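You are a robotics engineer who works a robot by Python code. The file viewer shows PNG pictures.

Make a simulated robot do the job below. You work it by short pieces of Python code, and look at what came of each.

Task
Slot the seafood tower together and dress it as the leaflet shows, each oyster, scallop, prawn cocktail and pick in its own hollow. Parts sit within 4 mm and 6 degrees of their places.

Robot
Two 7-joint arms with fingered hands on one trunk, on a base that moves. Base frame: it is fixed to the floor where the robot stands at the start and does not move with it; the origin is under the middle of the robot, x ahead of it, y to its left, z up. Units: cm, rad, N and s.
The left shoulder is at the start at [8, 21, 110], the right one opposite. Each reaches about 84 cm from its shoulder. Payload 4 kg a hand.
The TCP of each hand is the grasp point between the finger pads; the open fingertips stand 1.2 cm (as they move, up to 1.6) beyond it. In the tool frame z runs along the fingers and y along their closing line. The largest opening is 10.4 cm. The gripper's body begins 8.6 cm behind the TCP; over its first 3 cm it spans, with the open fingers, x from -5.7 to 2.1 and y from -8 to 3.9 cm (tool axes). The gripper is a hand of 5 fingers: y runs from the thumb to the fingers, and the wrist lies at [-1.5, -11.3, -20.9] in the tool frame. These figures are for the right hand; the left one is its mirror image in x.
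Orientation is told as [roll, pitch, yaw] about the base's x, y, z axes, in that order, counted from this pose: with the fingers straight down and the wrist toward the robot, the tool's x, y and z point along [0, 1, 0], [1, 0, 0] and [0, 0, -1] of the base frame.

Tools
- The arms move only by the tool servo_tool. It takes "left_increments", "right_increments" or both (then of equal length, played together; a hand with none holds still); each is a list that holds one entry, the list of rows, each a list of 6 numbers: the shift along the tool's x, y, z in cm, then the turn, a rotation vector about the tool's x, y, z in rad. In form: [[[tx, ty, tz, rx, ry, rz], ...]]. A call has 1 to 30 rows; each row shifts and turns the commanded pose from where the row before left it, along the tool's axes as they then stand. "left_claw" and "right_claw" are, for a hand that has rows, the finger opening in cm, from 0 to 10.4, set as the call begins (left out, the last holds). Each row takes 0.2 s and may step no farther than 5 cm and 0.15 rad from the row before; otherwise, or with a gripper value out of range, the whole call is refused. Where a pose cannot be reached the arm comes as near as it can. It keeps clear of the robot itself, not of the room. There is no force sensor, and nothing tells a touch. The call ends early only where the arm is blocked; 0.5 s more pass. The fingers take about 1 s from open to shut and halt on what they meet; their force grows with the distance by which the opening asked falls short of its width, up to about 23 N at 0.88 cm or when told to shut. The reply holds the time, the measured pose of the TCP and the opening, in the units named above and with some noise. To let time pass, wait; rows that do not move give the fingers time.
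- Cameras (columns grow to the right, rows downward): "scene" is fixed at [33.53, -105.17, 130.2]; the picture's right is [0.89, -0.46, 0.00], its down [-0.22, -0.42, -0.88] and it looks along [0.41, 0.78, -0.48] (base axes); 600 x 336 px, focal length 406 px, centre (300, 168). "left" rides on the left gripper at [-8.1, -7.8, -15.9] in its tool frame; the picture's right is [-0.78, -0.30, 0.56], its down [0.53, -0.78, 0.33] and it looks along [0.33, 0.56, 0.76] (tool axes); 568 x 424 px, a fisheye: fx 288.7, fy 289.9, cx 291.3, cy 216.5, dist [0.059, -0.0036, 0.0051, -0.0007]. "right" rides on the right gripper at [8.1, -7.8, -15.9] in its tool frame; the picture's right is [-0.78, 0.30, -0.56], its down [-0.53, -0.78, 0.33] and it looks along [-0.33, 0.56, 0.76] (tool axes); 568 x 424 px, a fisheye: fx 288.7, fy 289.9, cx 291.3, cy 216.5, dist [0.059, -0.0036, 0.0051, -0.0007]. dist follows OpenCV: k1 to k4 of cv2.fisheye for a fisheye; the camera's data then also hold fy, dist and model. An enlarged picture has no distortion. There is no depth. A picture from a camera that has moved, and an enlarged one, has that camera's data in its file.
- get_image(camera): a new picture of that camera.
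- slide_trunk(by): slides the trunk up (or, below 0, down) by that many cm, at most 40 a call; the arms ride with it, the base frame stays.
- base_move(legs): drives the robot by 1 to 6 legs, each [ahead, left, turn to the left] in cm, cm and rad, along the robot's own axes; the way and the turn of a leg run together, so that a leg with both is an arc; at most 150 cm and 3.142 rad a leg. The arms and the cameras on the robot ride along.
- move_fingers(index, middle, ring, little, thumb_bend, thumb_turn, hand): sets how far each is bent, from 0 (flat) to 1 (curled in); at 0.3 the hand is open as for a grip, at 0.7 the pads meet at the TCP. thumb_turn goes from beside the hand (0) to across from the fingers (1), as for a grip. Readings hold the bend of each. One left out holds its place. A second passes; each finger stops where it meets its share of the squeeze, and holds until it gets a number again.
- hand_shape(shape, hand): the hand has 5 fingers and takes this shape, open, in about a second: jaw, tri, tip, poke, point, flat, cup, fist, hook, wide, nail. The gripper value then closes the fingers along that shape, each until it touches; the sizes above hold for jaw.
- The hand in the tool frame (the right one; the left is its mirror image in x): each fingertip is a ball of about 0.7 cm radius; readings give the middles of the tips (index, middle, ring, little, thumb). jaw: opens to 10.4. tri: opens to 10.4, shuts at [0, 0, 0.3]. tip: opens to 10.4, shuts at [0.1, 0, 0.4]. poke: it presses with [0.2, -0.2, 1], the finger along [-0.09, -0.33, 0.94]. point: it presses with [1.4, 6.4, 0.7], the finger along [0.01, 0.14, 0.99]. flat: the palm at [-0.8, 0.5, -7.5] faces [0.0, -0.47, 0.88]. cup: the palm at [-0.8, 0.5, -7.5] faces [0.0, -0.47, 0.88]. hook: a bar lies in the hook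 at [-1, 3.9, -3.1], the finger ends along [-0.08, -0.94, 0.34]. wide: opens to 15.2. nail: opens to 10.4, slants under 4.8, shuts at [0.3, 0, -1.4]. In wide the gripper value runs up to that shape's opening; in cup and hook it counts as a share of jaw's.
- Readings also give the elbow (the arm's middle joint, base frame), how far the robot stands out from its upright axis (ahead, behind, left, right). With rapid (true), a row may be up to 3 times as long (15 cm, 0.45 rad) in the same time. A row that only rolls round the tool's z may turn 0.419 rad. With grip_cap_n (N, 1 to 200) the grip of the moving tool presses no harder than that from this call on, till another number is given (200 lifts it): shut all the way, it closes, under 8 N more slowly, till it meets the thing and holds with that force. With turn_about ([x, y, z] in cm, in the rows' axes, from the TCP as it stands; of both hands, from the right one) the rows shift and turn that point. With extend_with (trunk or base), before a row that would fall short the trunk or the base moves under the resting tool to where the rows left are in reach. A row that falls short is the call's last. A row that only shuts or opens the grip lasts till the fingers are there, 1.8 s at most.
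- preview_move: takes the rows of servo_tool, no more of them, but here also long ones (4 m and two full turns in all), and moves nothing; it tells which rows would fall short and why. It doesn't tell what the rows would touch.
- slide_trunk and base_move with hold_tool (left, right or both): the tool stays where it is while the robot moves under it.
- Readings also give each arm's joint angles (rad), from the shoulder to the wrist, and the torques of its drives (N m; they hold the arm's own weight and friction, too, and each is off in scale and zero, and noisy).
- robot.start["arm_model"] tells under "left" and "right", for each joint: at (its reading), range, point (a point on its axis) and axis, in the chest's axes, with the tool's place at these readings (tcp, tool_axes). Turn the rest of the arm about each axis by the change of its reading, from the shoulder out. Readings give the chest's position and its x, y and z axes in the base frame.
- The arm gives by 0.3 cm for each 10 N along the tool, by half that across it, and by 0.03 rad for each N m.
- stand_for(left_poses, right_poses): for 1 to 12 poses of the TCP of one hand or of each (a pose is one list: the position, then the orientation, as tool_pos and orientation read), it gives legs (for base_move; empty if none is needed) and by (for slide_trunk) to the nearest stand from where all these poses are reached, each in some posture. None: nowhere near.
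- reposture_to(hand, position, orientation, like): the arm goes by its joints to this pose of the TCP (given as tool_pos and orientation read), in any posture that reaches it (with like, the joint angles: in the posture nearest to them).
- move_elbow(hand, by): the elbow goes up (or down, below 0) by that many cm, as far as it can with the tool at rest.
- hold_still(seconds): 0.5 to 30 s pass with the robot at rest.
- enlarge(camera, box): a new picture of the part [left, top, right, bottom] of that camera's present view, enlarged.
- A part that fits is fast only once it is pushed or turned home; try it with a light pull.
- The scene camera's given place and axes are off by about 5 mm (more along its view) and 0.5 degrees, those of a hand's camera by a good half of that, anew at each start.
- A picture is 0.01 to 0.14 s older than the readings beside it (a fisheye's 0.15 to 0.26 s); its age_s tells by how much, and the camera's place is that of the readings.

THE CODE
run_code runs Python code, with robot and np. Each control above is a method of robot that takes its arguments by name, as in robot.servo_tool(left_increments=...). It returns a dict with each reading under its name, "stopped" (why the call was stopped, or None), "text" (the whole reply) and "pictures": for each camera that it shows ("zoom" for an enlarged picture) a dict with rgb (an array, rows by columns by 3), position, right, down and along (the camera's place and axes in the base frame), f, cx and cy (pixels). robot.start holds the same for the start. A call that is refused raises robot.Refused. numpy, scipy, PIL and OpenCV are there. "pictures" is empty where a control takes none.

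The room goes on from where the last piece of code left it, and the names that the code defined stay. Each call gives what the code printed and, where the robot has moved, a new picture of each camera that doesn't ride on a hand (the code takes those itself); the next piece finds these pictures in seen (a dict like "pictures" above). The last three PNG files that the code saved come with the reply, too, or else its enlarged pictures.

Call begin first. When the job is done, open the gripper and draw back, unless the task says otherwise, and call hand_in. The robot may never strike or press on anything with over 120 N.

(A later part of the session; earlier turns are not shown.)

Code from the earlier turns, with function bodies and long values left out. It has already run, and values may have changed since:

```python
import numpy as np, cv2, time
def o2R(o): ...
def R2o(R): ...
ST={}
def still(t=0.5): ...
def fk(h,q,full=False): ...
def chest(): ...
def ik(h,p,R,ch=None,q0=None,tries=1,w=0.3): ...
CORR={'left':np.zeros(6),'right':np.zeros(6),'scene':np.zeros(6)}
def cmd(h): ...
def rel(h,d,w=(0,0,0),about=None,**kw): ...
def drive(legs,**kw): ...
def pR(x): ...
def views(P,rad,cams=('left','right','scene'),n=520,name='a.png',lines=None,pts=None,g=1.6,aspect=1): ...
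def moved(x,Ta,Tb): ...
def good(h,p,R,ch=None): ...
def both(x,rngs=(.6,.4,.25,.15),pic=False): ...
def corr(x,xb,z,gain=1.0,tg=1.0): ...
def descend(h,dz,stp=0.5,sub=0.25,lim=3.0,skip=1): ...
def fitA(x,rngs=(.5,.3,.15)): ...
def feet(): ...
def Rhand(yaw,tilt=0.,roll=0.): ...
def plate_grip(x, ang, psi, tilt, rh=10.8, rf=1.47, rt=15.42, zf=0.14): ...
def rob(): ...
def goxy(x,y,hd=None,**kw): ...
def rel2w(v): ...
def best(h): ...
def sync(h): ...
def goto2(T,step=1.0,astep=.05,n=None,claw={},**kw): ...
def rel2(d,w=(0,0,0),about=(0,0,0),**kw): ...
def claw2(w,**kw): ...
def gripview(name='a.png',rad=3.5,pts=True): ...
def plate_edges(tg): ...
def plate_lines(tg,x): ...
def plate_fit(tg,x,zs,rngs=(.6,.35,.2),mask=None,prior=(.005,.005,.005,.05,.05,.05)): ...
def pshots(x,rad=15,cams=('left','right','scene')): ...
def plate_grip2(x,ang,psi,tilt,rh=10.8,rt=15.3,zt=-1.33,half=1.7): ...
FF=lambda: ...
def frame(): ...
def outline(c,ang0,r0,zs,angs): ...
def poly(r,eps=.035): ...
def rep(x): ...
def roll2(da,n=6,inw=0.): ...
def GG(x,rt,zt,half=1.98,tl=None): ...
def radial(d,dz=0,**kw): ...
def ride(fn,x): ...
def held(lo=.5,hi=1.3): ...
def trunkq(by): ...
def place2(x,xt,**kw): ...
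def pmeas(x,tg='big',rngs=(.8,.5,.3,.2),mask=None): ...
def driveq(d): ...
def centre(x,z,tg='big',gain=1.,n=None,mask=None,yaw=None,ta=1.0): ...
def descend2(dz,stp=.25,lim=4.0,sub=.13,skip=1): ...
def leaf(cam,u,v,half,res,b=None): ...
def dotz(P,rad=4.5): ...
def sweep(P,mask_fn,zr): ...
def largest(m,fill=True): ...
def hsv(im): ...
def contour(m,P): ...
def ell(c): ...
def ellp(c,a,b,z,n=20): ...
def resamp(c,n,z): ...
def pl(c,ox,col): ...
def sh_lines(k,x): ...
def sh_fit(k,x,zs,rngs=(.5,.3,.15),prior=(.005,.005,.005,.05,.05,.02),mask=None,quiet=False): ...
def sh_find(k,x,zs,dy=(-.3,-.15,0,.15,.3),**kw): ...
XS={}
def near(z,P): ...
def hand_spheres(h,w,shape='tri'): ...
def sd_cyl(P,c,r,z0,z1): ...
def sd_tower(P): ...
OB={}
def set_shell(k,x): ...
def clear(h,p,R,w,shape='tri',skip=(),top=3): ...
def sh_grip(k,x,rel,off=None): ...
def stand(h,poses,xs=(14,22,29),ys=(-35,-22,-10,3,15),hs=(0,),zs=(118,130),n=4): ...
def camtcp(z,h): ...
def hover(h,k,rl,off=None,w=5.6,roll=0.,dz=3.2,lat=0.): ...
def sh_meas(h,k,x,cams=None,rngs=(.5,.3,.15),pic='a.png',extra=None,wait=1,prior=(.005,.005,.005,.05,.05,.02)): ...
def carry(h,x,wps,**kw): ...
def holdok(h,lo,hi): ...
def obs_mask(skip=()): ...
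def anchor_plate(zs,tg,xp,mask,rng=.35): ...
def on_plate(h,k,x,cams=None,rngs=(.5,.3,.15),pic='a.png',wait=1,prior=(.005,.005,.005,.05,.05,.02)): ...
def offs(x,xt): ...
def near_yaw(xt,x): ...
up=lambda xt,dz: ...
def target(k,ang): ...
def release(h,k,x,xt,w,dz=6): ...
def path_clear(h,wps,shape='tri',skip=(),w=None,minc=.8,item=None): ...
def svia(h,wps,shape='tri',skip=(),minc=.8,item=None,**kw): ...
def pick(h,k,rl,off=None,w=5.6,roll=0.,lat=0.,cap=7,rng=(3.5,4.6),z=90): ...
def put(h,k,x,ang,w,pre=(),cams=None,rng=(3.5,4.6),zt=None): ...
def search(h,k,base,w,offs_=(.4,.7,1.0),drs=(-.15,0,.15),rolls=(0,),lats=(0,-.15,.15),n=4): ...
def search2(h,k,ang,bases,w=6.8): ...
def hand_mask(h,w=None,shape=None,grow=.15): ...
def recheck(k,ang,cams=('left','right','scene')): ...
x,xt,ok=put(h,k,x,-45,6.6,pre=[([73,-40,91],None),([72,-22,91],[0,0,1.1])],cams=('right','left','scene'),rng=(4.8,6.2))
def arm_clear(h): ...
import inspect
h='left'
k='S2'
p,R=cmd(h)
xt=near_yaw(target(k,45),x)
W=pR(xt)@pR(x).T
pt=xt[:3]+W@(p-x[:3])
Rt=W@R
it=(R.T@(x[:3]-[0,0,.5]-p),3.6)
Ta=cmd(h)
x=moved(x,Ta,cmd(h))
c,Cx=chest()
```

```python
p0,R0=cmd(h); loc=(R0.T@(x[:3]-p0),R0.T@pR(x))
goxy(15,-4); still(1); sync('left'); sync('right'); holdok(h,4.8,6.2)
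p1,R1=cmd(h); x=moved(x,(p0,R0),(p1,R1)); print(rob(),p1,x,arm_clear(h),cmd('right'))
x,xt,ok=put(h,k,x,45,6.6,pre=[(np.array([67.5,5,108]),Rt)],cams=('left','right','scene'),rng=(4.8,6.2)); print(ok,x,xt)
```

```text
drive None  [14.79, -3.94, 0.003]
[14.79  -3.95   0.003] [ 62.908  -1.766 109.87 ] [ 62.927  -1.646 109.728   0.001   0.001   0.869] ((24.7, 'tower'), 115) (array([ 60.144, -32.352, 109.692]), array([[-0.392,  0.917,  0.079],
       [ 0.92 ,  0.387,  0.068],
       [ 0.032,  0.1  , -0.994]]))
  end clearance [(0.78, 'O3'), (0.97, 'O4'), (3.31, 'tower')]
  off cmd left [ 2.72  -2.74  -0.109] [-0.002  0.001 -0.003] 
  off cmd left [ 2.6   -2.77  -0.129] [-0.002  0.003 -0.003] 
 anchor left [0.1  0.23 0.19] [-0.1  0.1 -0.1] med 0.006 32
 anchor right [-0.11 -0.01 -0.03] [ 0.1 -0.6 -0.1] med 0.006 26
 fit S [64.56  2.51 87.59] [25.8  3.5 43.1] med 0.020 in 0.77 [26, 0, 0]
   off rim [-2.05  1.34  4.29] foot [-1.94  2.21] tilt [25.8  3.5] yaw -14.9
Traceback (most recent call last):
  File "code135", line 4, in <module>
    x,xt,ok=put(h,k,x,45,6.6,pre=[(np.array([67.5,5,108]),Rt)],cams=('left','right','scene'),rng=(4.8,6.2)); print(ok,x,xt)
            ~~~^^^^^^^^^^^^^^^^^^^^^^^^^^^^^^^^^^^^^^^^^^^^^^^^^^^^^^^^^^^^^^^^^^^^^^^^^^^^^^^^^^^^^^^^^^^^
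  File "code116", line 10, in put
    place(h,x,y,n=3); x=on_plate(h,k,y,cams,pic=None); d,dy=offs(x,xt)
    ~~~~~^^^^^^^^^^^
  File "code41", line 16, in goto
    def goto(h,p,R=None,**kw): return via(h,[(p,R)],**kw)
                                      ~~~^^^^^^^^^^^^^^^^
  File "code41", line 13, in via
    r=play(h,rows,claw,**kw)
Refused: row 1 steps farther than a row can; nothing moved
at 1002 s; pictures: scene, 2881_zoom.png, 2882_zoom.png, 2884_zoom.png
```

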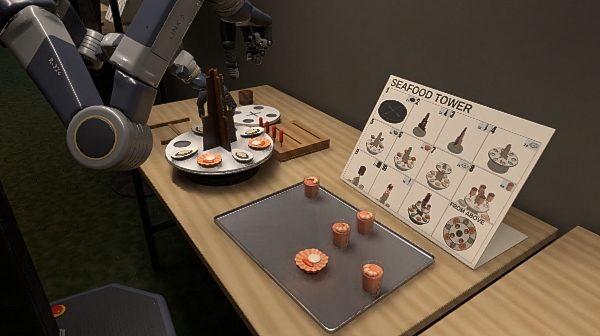

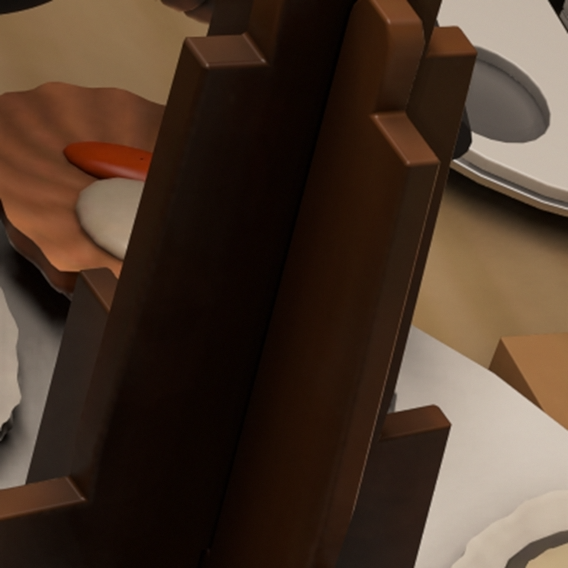

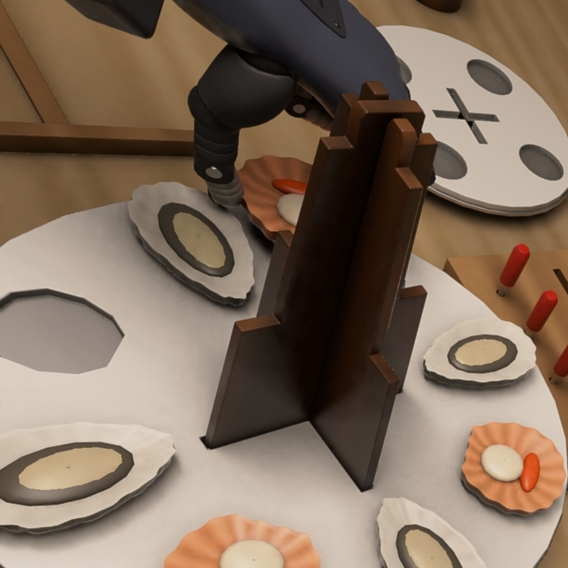

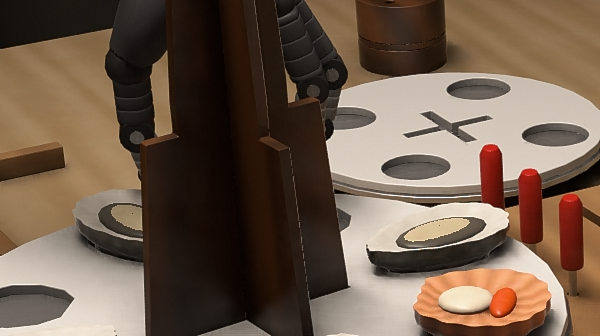

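```python
import types,dis
def gnames(code):
    s=set()
    for ins in dis.get_instructions(code):
        if ins.opname in('LOAD_GLOBAL','LOAD_NAME'): s.add(ins.argval)
    for c_ in code.co_consts:
        if isinstance(c_,types.CodeType): s|=gnames(c_)
    return s
USED={}
for n_,f_ in list(globals().items()):
    if isinstance(f_,types.FunctionType) and f_.__globals__ is globals():
        for g_ in gnames(f_.__code__):
            if g_ in globals() and not isinstance(globals()[g_],(types.FunctionType,types.ModuleType,type)): USED.setdefault(g_,[]).append(n_)
print({k_:v_[:5] for k_,v_ in USED.items()})
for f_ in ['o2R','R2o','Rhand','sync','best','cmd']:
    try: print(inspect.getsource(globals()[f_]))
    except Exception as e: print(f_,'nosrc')
print(ST['left_tool_pos'],ST['left_orientation'],ST['left_opening'])
```

```text
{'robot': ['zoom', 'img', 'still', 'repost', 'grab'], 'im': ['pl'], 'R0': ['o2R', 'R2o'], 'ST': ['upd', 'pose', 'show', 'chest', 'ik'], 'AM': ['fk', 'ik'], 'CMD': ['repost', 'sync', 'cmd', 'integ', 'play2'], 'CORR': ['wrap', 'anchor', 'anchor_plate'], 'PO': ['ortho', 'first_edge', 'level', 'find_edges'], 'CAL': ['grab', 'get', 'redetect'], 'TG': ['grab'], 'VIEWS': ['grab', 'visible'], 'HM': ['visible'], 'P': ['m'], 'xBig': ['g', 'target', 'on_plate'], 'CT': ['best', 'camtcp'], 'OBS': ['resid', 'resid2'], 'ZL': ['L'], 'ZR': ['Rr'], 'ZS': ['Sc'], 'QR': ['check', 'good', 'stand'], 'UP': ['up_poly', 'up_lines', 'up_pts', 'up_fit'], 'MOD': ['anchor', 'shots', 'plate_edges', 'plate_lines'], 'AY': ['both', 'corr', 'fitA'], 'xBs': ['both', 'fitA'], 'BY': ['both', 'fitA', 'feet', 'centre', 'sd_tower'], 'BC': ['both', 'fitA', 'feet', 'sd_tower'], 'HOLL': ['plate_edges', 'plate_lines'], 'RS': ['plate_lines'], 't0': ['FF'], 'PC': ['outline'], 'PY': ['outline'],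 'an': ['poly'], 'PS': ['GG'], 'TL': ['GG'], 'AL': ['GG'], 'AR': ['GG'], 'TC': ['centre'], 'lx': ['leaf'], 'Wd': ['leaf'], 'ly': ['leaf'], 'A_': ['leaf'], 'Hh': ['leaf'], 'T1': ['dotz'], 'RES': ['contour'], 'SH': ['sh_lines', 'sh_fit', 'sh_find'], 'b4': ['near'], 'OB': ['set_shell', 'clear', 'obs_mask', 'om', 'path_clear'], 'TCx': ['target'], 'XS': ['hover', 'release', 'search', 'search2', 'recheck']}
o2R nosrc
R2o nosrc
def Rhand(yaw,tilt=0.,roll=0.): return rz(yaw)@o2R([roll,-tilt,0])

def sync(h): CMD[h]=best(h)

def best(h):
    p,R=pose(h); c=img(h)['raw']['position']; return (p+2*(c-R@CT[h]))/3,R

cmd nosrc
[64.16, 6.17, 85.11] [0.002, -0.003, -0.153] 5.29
at 1002 s; pictures: none, as the robot has not moved
```

```python
R0=np.array([[0,1,0],[1,0,0],[0,0,-1.]])
print(R2o(o2R([.1,.2,.3])))
sync('left'); sync('right'); print(cmd('left'),R2o(cmd('right')[1]),ST['right_orientation'])
rel(h,[0,0,4],step=1.)
p_,R_=cmd(h); x=np.r_[p_+R_@loc[0],0,0,np.arctan2(*(R_@loc[1])[[1,0],0])]; print(x)
recheck('O4',90,('left','right','scene'))
views([62,3,84],9,n=520)
```

```text
[0.1 0.2 0.3]
(array([64.157,  6.211, 85.083]), array([[ 0.152,  0.988,  0.003],
       [ 0.988, -0.152,  0.002],
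       [ 0.002,  0.003, -1.   ]])) [-0.001 -0.105  0.701] [-0.001, -0.105, 0.701]
[64.123  6.328 88.942  0.     0.     1.316]
 anchor left [0.24 0.24 0.23] [-0.1  0.1 -0. ] med 0.008 32
 anchor right [-0.11 -0.01 -0.03] [ 0.2 -0.6 -0.1] med 0.006 36
 fit O [58.65  4.77 83.42] [ -0.3   0.4 101.6] med 0.035 in 0.71 [73, 65, 33]
   off rim [-0.06  0.    0.12] foot [-0.07 -0.01] tilt [-0.3  0.4] yaw -1.4
at 1004 s; pictures: scene, a.png
```

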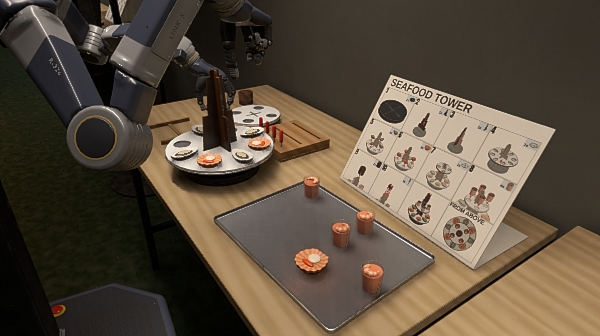

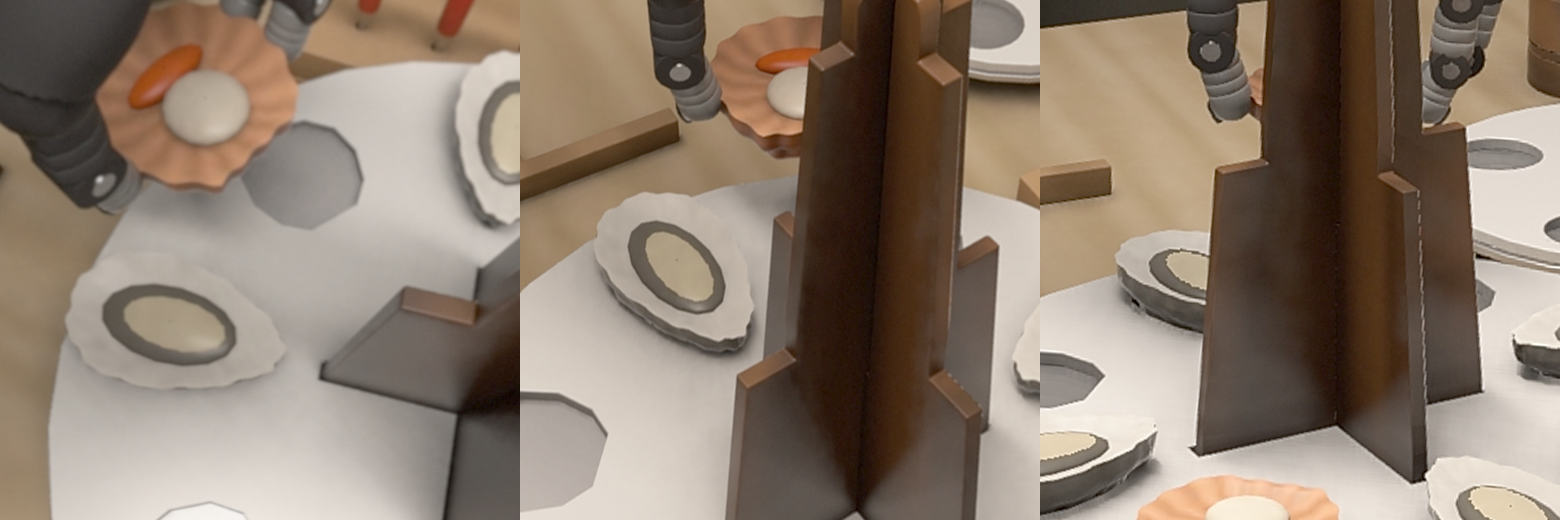

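```python
svia('right',[(np.array([74,-24,105.]),Rhand(1.2))],step=2.5,astep=.1); print(arm_clear('right'),ST['right_elbow'])
x,xt,ok=put(h,k,x,45,6.6,cams=('left','right','scene'),rng=(4.8,6.2)); print(ok,x,xt)
```

```text
((28.5, 'tower'), 111) [44.94, -40.38, 111.83]
  end clearance [(0.78, 'O3'), (1.0, 'O4'), (3.36, 'tower')]
 anchor left [0.07 0.04 0.08] [ 0.  -0.  -0.1] med 0.008 32
 anchor right [ 0.02 -0.13  0.05] [0.1 0.4 0.5] med 0.008 32
 fit S [66.78  3.72 84.72] [-0.2 -0.6 57.2] med 0.029 in 0.66 [39, 38, 6]
   off rim [0.16 0.09 1.42] foot [0.18 0.08] tilt [-0.2 -0.6] yaw -0.8
 anchor left [0.22 0.14 0.23] [-0. -0. -0.] med 0.007 32
 anchor right [ 0.02 -0.13  0.06] [0.1 0.3 0.4] med 0.007 32
 fit S [66.7   3.55 84.2 ] [ 0.3 -0.2 57.7] med 0.029 in 0.69 [42, 46, 6]
   off rim [-0.03  0.06  0.9 ] foot [-0.03  0.07] tilt [ 0.3 -0.2] yaw -0.3
 anchor left [0.13 0.16 0.12] [ 0.  -0.1 -0. ] med 0.007 32
 anchor right [ 0.01 -0.14  0.07] [0.2 0.2 0.5] med 0.007 29
 fit S [66.78  3.62 83.63] [ 0.3 -0.1 57.8] med 0.027 in 0.68 [42, 46, 7]
   off rim [0.06 0.04 0.33] foot [0.07 0.05] tilt [ 0.3 -0.1] yaw -0.3
 anchor left [0.14 0.07 0.26] [ 0.  -0.1 -0.1] med 0.007 32
 anchor right [ 0.   -0.14  0.06] [0.1 0.3 0.3] med 0.006 28
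 fit S [66.74  3.55 83.28] [-0.3 -2.2 58.4] med 0.032 in 0.68 [45, 45, 7]
   off rim [-0.02  0.03 -0.02] foot [0.06 0.02] tilt [-0.3 -2.2] yaw 0.4
 anchor left [0.19 0.14 0.21] [-0.1  0.   0. ] med 0.007 32
 fit S [66.42  3.53 83.61] [-0.7  1.4 58.6] med 0.016 in 0.77 [58, 7]
   off rim [-0.19  0.29  0.31] foot [-0.24  0.27] tilt [-0.7  1.4] yaw 0.6
True [66.422  3.535 83.614 -0.013  0.024  1.023] [66.773  3.541 83.3    0.     0.     1.013]
at 1021 s; pictures: scene, a.png
```

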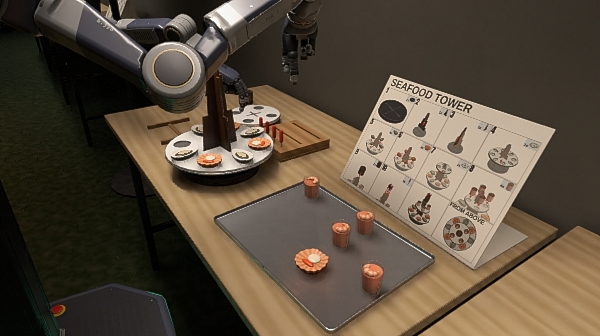

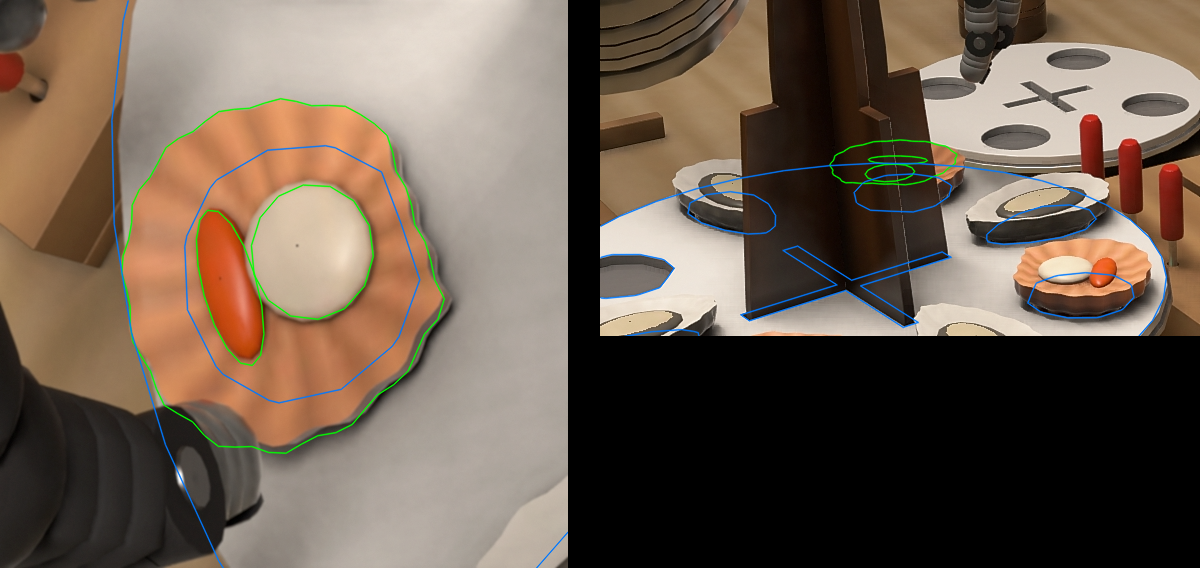

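```python
XS['S2']=target('S2',45); recheck('S2',45); views(target('S2',45)[:3],5)
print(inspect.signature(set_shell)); print(list(OB))
```

```text
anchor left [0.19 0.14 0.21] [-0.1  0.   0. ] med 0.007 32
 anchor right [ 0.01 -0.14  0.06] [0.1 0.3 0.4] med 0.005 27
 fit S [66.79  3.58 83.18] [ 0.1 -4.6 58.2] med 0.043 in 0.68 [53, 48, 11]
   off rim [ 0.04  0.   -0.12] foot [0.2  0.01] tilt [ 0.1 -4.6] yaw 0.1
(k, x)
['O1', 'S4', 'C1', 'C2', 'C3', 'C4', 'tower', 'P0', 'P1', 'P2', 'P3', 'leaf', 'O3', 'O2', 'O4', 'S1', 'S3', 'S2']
at 1022 s; pictures: scene, a.png
```

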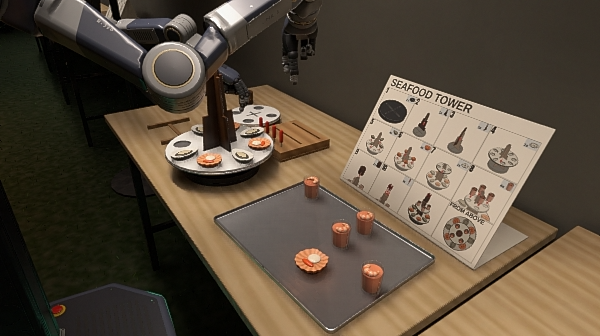

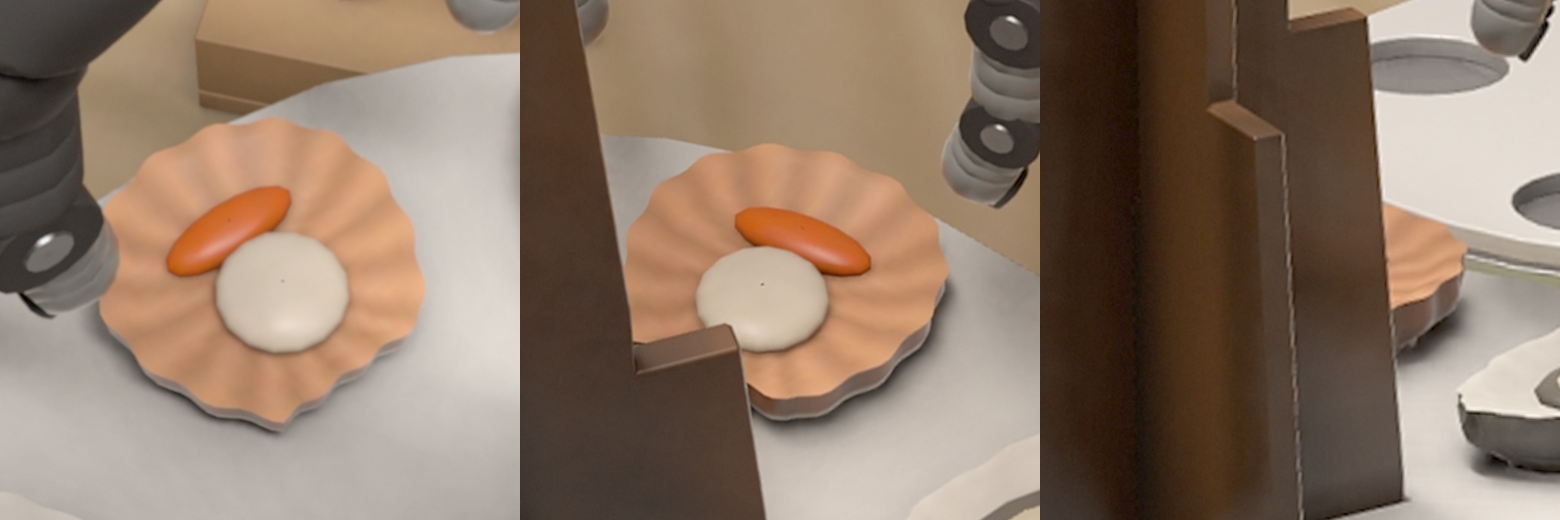

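```python
p_,R_=cmd('left'); svia('left',[(p_+[0,3,10],R_),(np.array([60,25,110.]),Rhand(-.5))],step=2.5,astep=.1); print(arm_clear('left'),ST['left_elbow'])
h='right';k='S4'; x=XS[k]; print(x)
p_,R_=sh_grip(k,x,np.pi,.08); xt=near_yaw(target(k,135),x); W_=pR(xt)@pR(x).T; pt=xt[:3]+W_@(p_-x[:3]); Rt=W_@R_
print(p_,R2o(R_),pt,R2o(Rt),clear(h,p_,R_,6.8,skip=(k,)),clear(h,pt,Rt,6.6))
print(stand(h,[(p_,R_),(p_+[0,0,10],R_),(p_+[0,0,30],R_)],xs=(14,20),ys=(-35,-25,-15,-8),zs=(120,125)))
print(stand(h,[(pt,Rt),(pt+[0,0,10],Rt),(pt+[0,0,25],Rt)],xs=(8,14,20),ys=(0,10,17,25),zs=(120,125,130)))
```

```text
((41.0, 'tower'), 114) [28.84, 44.18, 114.36]
[ 63.58  -53.19   77.304  -0.017   0.016   3.424]
[ 63.503 -53.213  77.304] [0.    0.    0.282] [51.824  0.142 83.301] [-0.017  0.016 -0.558] [(1.06, 'C3'), (4.49, 'C4'), (8.08, 'C2')] [(2.0, 'tower'), (2.59, 'O4'), (2.73, 'O1')]
[(0.66, (14, -35, 125, 0), 95), (0.64, (14, -25, 125, 0), 95), (0.62, (14, -35, 120, 0), 90), (0.62, (14, -25, 120, 0), 90)]
[(0.44, (8, 25, 130, 0), 100), (0.38, (8, 25, 125, 0), 103), (0.36, (8, 17, 130, 0), 100), (0.31, (8, 25, 120, 0), 90)]
at 1025 s; pictures: scene
```

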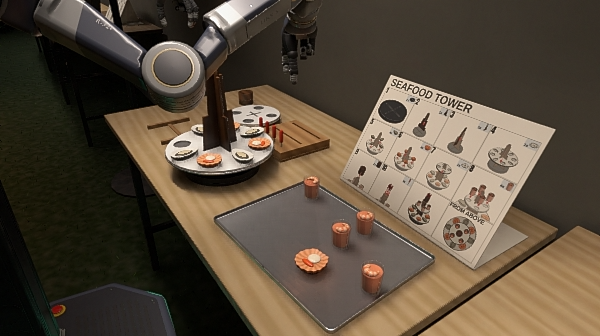

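```python
svia('right',[(np.array([64,-30,103.]),Rhand(.4))],step=2.5,astep=.1)
goxy(14,-26); still(1); sync('left'); sync('right'); print(cmd('right')[0],arm_clear('left'))
svia('right',[(np.array([63.5,-53.2,90.]),R_)],step=2.5,astep=.1)
x=pick('right','S4',np.pi,.08,6.8,rng=(4.8,6.3)); print(x,cmd(h))
```

```text
drive None  [14.0, -26.01, 0.006]
[ 63.205 -52.014 102.959] ((27.2, 'tower'), 114)
 fit S [ 63.46 -53.28  77.31] [  0.8   0.9 196.2] med 0.019 in 0.89 [63]
  shift [ 0.14  0.01 -0.01  0.03  0.   -0.  ] cmd-cam [ 0.26  0.09 -0.01]
  clearance [(0.92, 'C3'), (4.43, 'C4'), (7.95, 'C2')]
  opening 5.46 [[0.85, 3.37, 0.37], [-0.92, 3.28, 0.41]] [-0.01, -3.68, 0.34]
 fit S [ 63.45 -53.31  82.86] [ -0.4   1.7 197.2] med 0.016 in 0.83 [48, 33]
[ 63.452 -53.314  82.858  -0.007   0.03    3.442] (array([ 63.647, -53.207,  82.79 ]), array([[-0.278,  0.961, -0.   ],
       [ 0.961,  0.278, -0.   ],
       [ 0.   ,  0.   , -1.   ]]))
at 1044 s; pictures: scene, a.png
```

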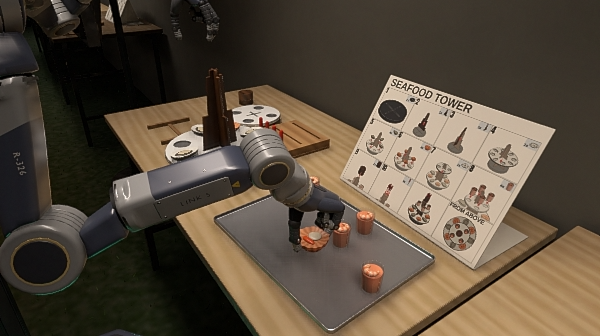

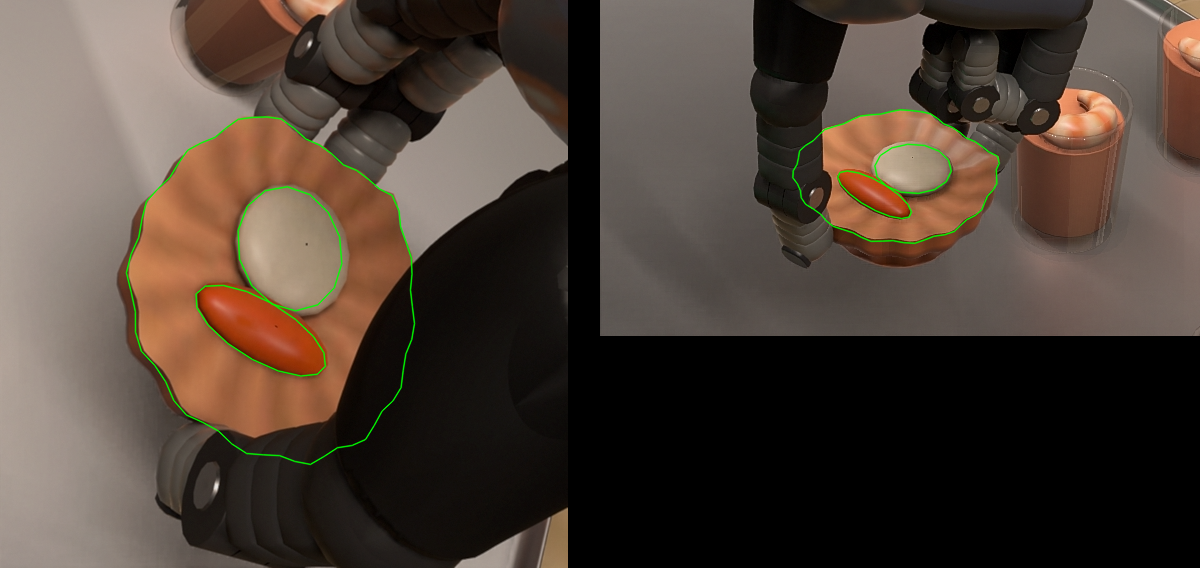

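```python
Ta=cmd(h); p_,R_=Ta; it=(R_.T@(x[:3]-[0,0,.5]-p_),3.6)
svia(h,[(p_+[0,0,8],R_),(np.array([58,-43,108.5]),Rhand(-.45))],step=2.0,astep=.09,item=it); holdok(h,4.8,6.3)
print(arm_clear(h),ST['right_elbow'],ST['right_joint angles'],ST['left_elbow'])
goxy(8,17); still(1); sync('left'); sync('right'); holdok(h,4.8,6.3); x=moved(x,Ta,cmd(h)); print(x,cmd(h)[0],ST['left_elbow'],arm_clear(h))
svia('left',[(np.array([54,24,103.]),Rhand(-1.1))],step=2.5,astep=.1); print(ST['left_elbow'])
```

```text
((38.2, 'tower'), 118) [43.42, -67.66, 118.83] [0.709, 1.384, -1.251, 2.115, 0.867, -2.016, 1.543] [28.19, 22.78, 114.57]
drive None  [8.27, 17.75, 0.005]
[ 51.786   0.767 108.502  -0.009   0.031   2.713] [ 52.004   0.717 108.434] [21.87, 66.46, 114.45] ((23.8, 'tower'), 118)
[34.95, 58.21, 112.82]
at 1055 s; pictures: scene
```

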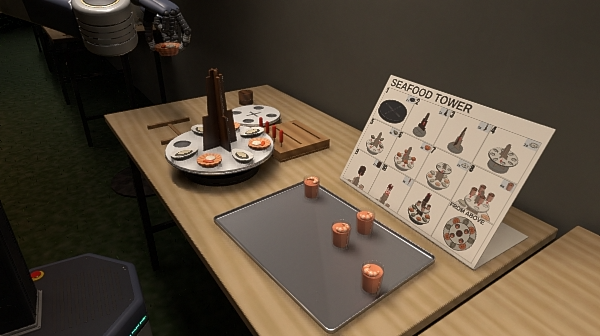

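```python
x,xt,ok=put(h,k,x,135,6.7,cams=('right','left','scene'),rng=(4.8,6.3)); print(ok,x,xt)
```

```text
end clearance [(1.78, 'tower'), (2.61, 'O4'), (2.63, 'O1')]
numpy/_core/fromnumeric.py:3860: RuntimeWarning: Mean of empty slice.
  return _methods._mean(a, axis=axis, dtype=dtype,
numpy/_core/_methods.py:144: RuntimeWarning: invalid value encountered in scalar divide
  ret = ret.dtype.type(ret / rcount)
 anchor right [0. 0. 0.] [0. 0. 0.] med nan 0
 anchor left [0. 0. 0.] [0. 0. 0.] med nan 0
 fit S [51.97 -0.   84.88] [ -2.2  -0.8 148.3] med 0.021 in 0.81 [46, 11, 32]
   off rim [-0.12  0.05  1.58] foot [-0.09 -0.03] tilt [-2.2 -0.8] yaw 0.3
 anchor right [0. 0. 0.] [0. 0. 0.] med nan 0
 anchor left [0. 0. 0.] [0. 0. 0.] med nan 0
 fit S [51.85  0.1  84.16] [  1.3  -1.2 147.9] med 0.021 in 0.77 [46, 3, 39]
   off rim [0.04 0.02 0.86] foot [0.08 0.07] tilt [ 1.3 -1.2] yaw -0.1
 anchor right [0. 0. 0.] [0. 0. 0.] med nan 0
 anchor left [0. 0. 0.] [0. 0. 0.] med nan 0
 fit S [51.89 -0.   83.7 ] [  3.5  -1.7 147.4] med 0.028 in 0.70 [46, 0, 40]
   off rim [-0.05  0.09  0.4 ] foot [0.01 0.21] tilt [ 3.5 -1.7] yaw -0.7
 anchor right [0. 0. 0.] [0. 0. 0.] med nan 0
 anchor left [0. 0. 0.] [0. 0. 0.] med nan 0
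 fit S [51.88 -0.01 83.7 ] [  3.4  -1.5 147.5] med 0.028 in 0.78 [47, 0, 40]
False [51.889 -0.004 83.699  0.062 -0.03   2.572] [51.892  0.099 83.3    0.     0.     2.584]
at 1065 s; pictures: scene, a.png
```

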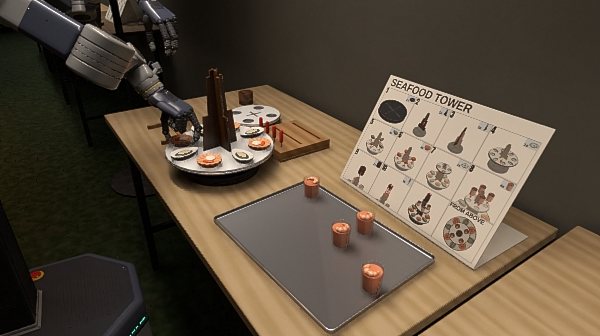

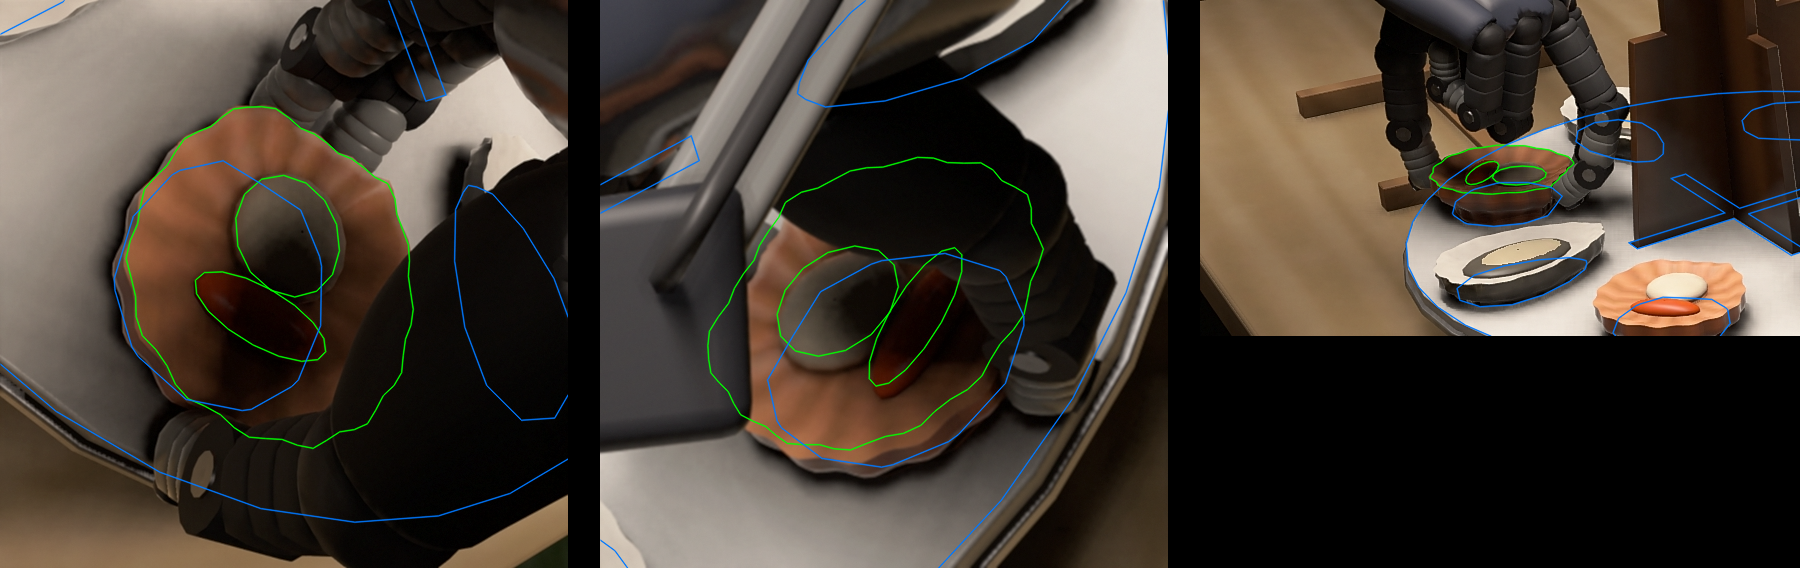

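```python
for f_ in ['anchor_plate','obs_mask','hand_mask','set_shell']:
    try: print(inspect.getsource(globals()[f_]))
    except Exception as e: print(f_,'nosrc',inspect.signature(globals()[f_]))
print({k_:float(f_(np.array([[45,0,82.]]))[0]) for k_,f_ in OB.items()})
print(CORR)
dis.dis(anchor_plate) if False else None
views(xt[:3],16,cams=('right','left'),n=700)
```

```text
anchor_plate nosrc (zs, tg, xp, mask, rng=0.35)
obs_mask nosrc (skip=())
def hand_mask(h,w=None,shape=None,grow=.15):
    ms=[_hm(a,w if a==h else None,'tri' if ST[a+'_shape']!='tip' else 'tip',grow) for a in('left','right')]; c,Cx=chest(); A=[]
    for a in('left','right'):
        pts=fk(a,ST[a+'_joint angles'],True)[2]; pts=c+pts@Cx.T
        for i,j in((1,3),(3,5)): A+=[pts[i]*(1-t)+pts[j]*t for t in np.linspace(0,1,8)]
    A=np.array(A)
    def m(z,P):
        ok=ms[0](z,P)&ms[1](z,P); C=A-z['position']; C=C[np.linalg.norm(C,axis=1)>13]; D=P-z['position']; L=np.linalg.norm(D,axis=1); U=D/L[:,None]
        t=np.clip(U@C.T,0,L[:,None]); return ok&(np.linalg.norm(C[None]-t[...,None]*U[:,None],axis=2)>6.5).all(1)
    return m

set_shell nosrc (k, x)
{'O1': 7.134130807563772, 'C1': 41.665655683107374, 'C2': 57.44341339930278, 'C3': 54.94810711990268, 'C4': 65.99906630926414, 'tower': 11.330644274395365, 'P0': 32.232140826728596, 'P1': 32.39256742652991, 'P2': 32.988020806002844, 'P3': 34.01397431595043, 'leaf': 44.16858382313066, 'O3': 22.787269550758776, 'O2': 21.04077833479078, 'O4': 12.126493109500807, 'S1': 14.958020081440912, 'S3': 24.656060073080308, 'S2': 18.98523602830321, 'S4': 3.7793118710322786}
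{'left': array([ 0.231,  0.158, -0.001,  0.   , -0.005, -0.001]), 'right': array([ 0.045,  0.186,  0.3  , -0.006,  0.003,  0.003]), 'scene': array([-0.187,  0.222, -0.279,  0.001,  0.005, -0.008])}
at 1065 s; pictures: a.png
```

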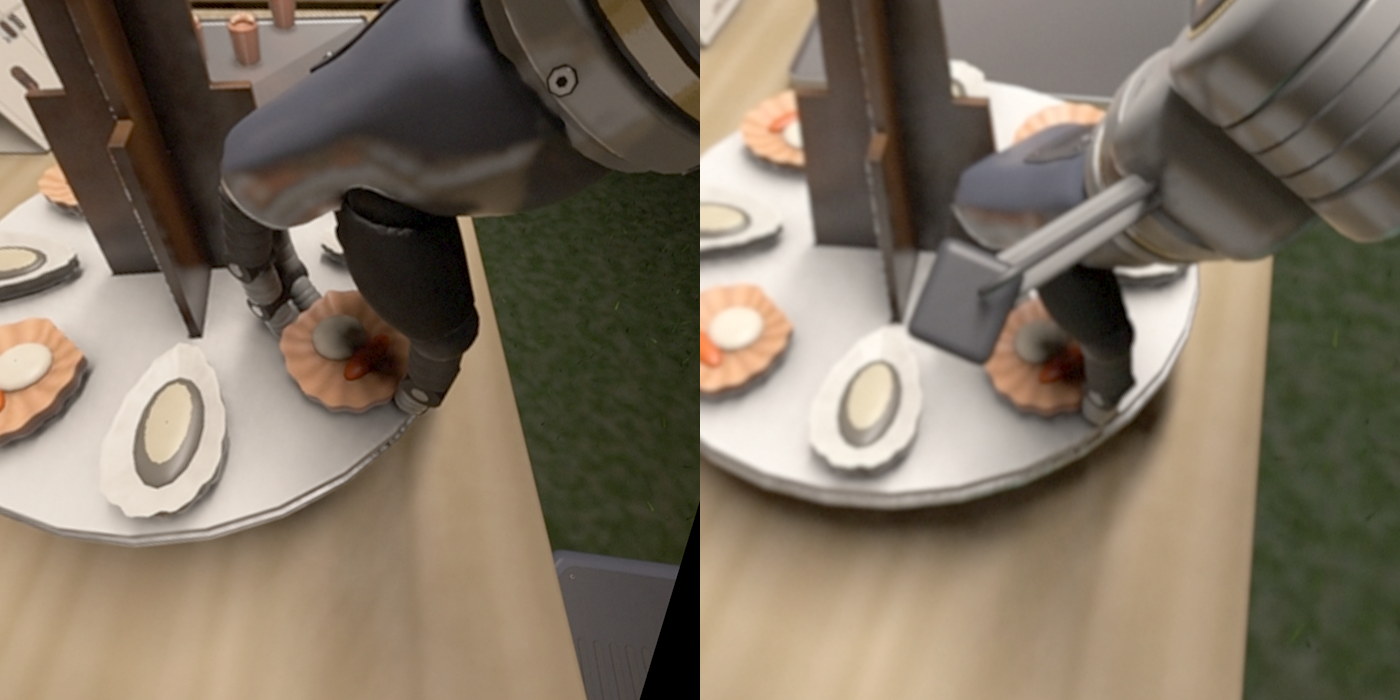

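```python
print(ST['right_opening'])
rel(h,[0,0,-.22],n=3); x=on_plate(h,k,up(xt,.15),('right','scene'),pic=None); offs(x,xt)
views(xt[:3]-[0,0,.8],4.2,cams=('right','left','scene'),n=600)
```

```text
5.36
 anchor right [0. 0. 0.] [0. 0. 0.] med nan 0
 fit S [51.88  0.15 83.5 ] [  3.3  -1.  147.7] med 0.013 in 0.79 [49, 37]
   off rim [ 0.04 -0.04  0.2 ] foot [0.07 0.07] tilt [ 3.3 -1. ] yaw -0.3
at 1067 s; pictures: scene, a.png
```

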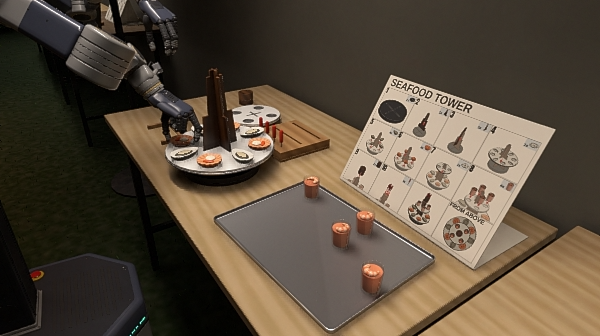

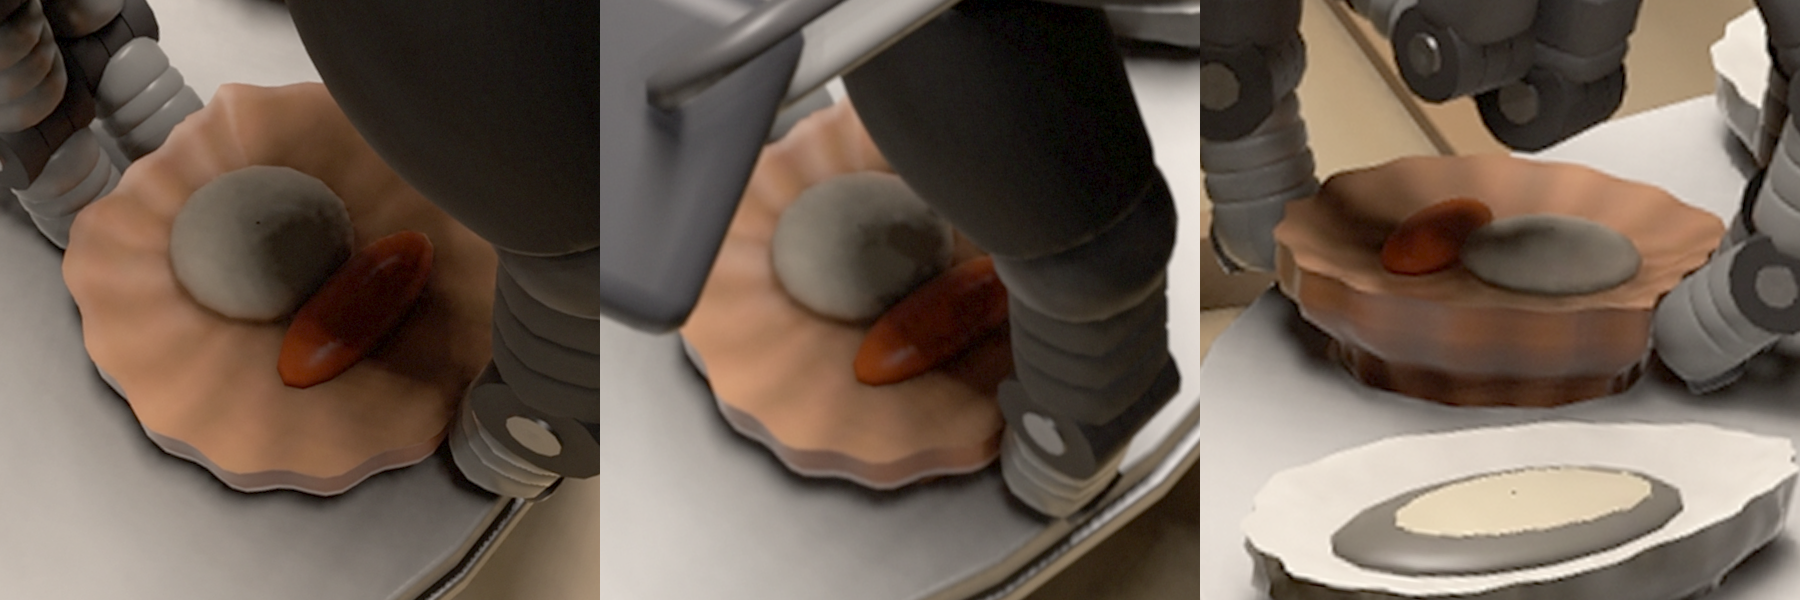

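```python
rel(h,[0,0,-.22],n=3); x=on_plate(h,k,up(xt,0),('right','scene'),pic=None); d,dy=offs(x,xt)
if d[2]<.2: x=release(h,k,x,xt,6.6)
views(xt[:3]-[0,0,.8],5,cams=('right','left','scene'),n=600)
```

```text
anchor right [0. 0. 0.] [0. 0. 0.] med nan 0
 fit S [51.8   0.04 83.4 ] [  1.2  -0.4 148.5] med 0.022 in 0.80 [47, 35]
   off rim [0.05 0.1  0.1 ] foot [0.06 0.14] tilt [ 1.2 -0.4] yaw 0.5
 anchor right [0. 0. 0.] [0. 0. 0.] med nan 0
 fit S [51.82  0.16 83.33] [  0.8  -0.3 149. ] med 0.022 in 0.82 [58, 47]
   off rim [ 0.1  -0.01  0.03] foot [0.1  0.02] tilt [ 0.8 -0.3] yaw 1.0
at 1074 s; pictures: scene, a.png
```

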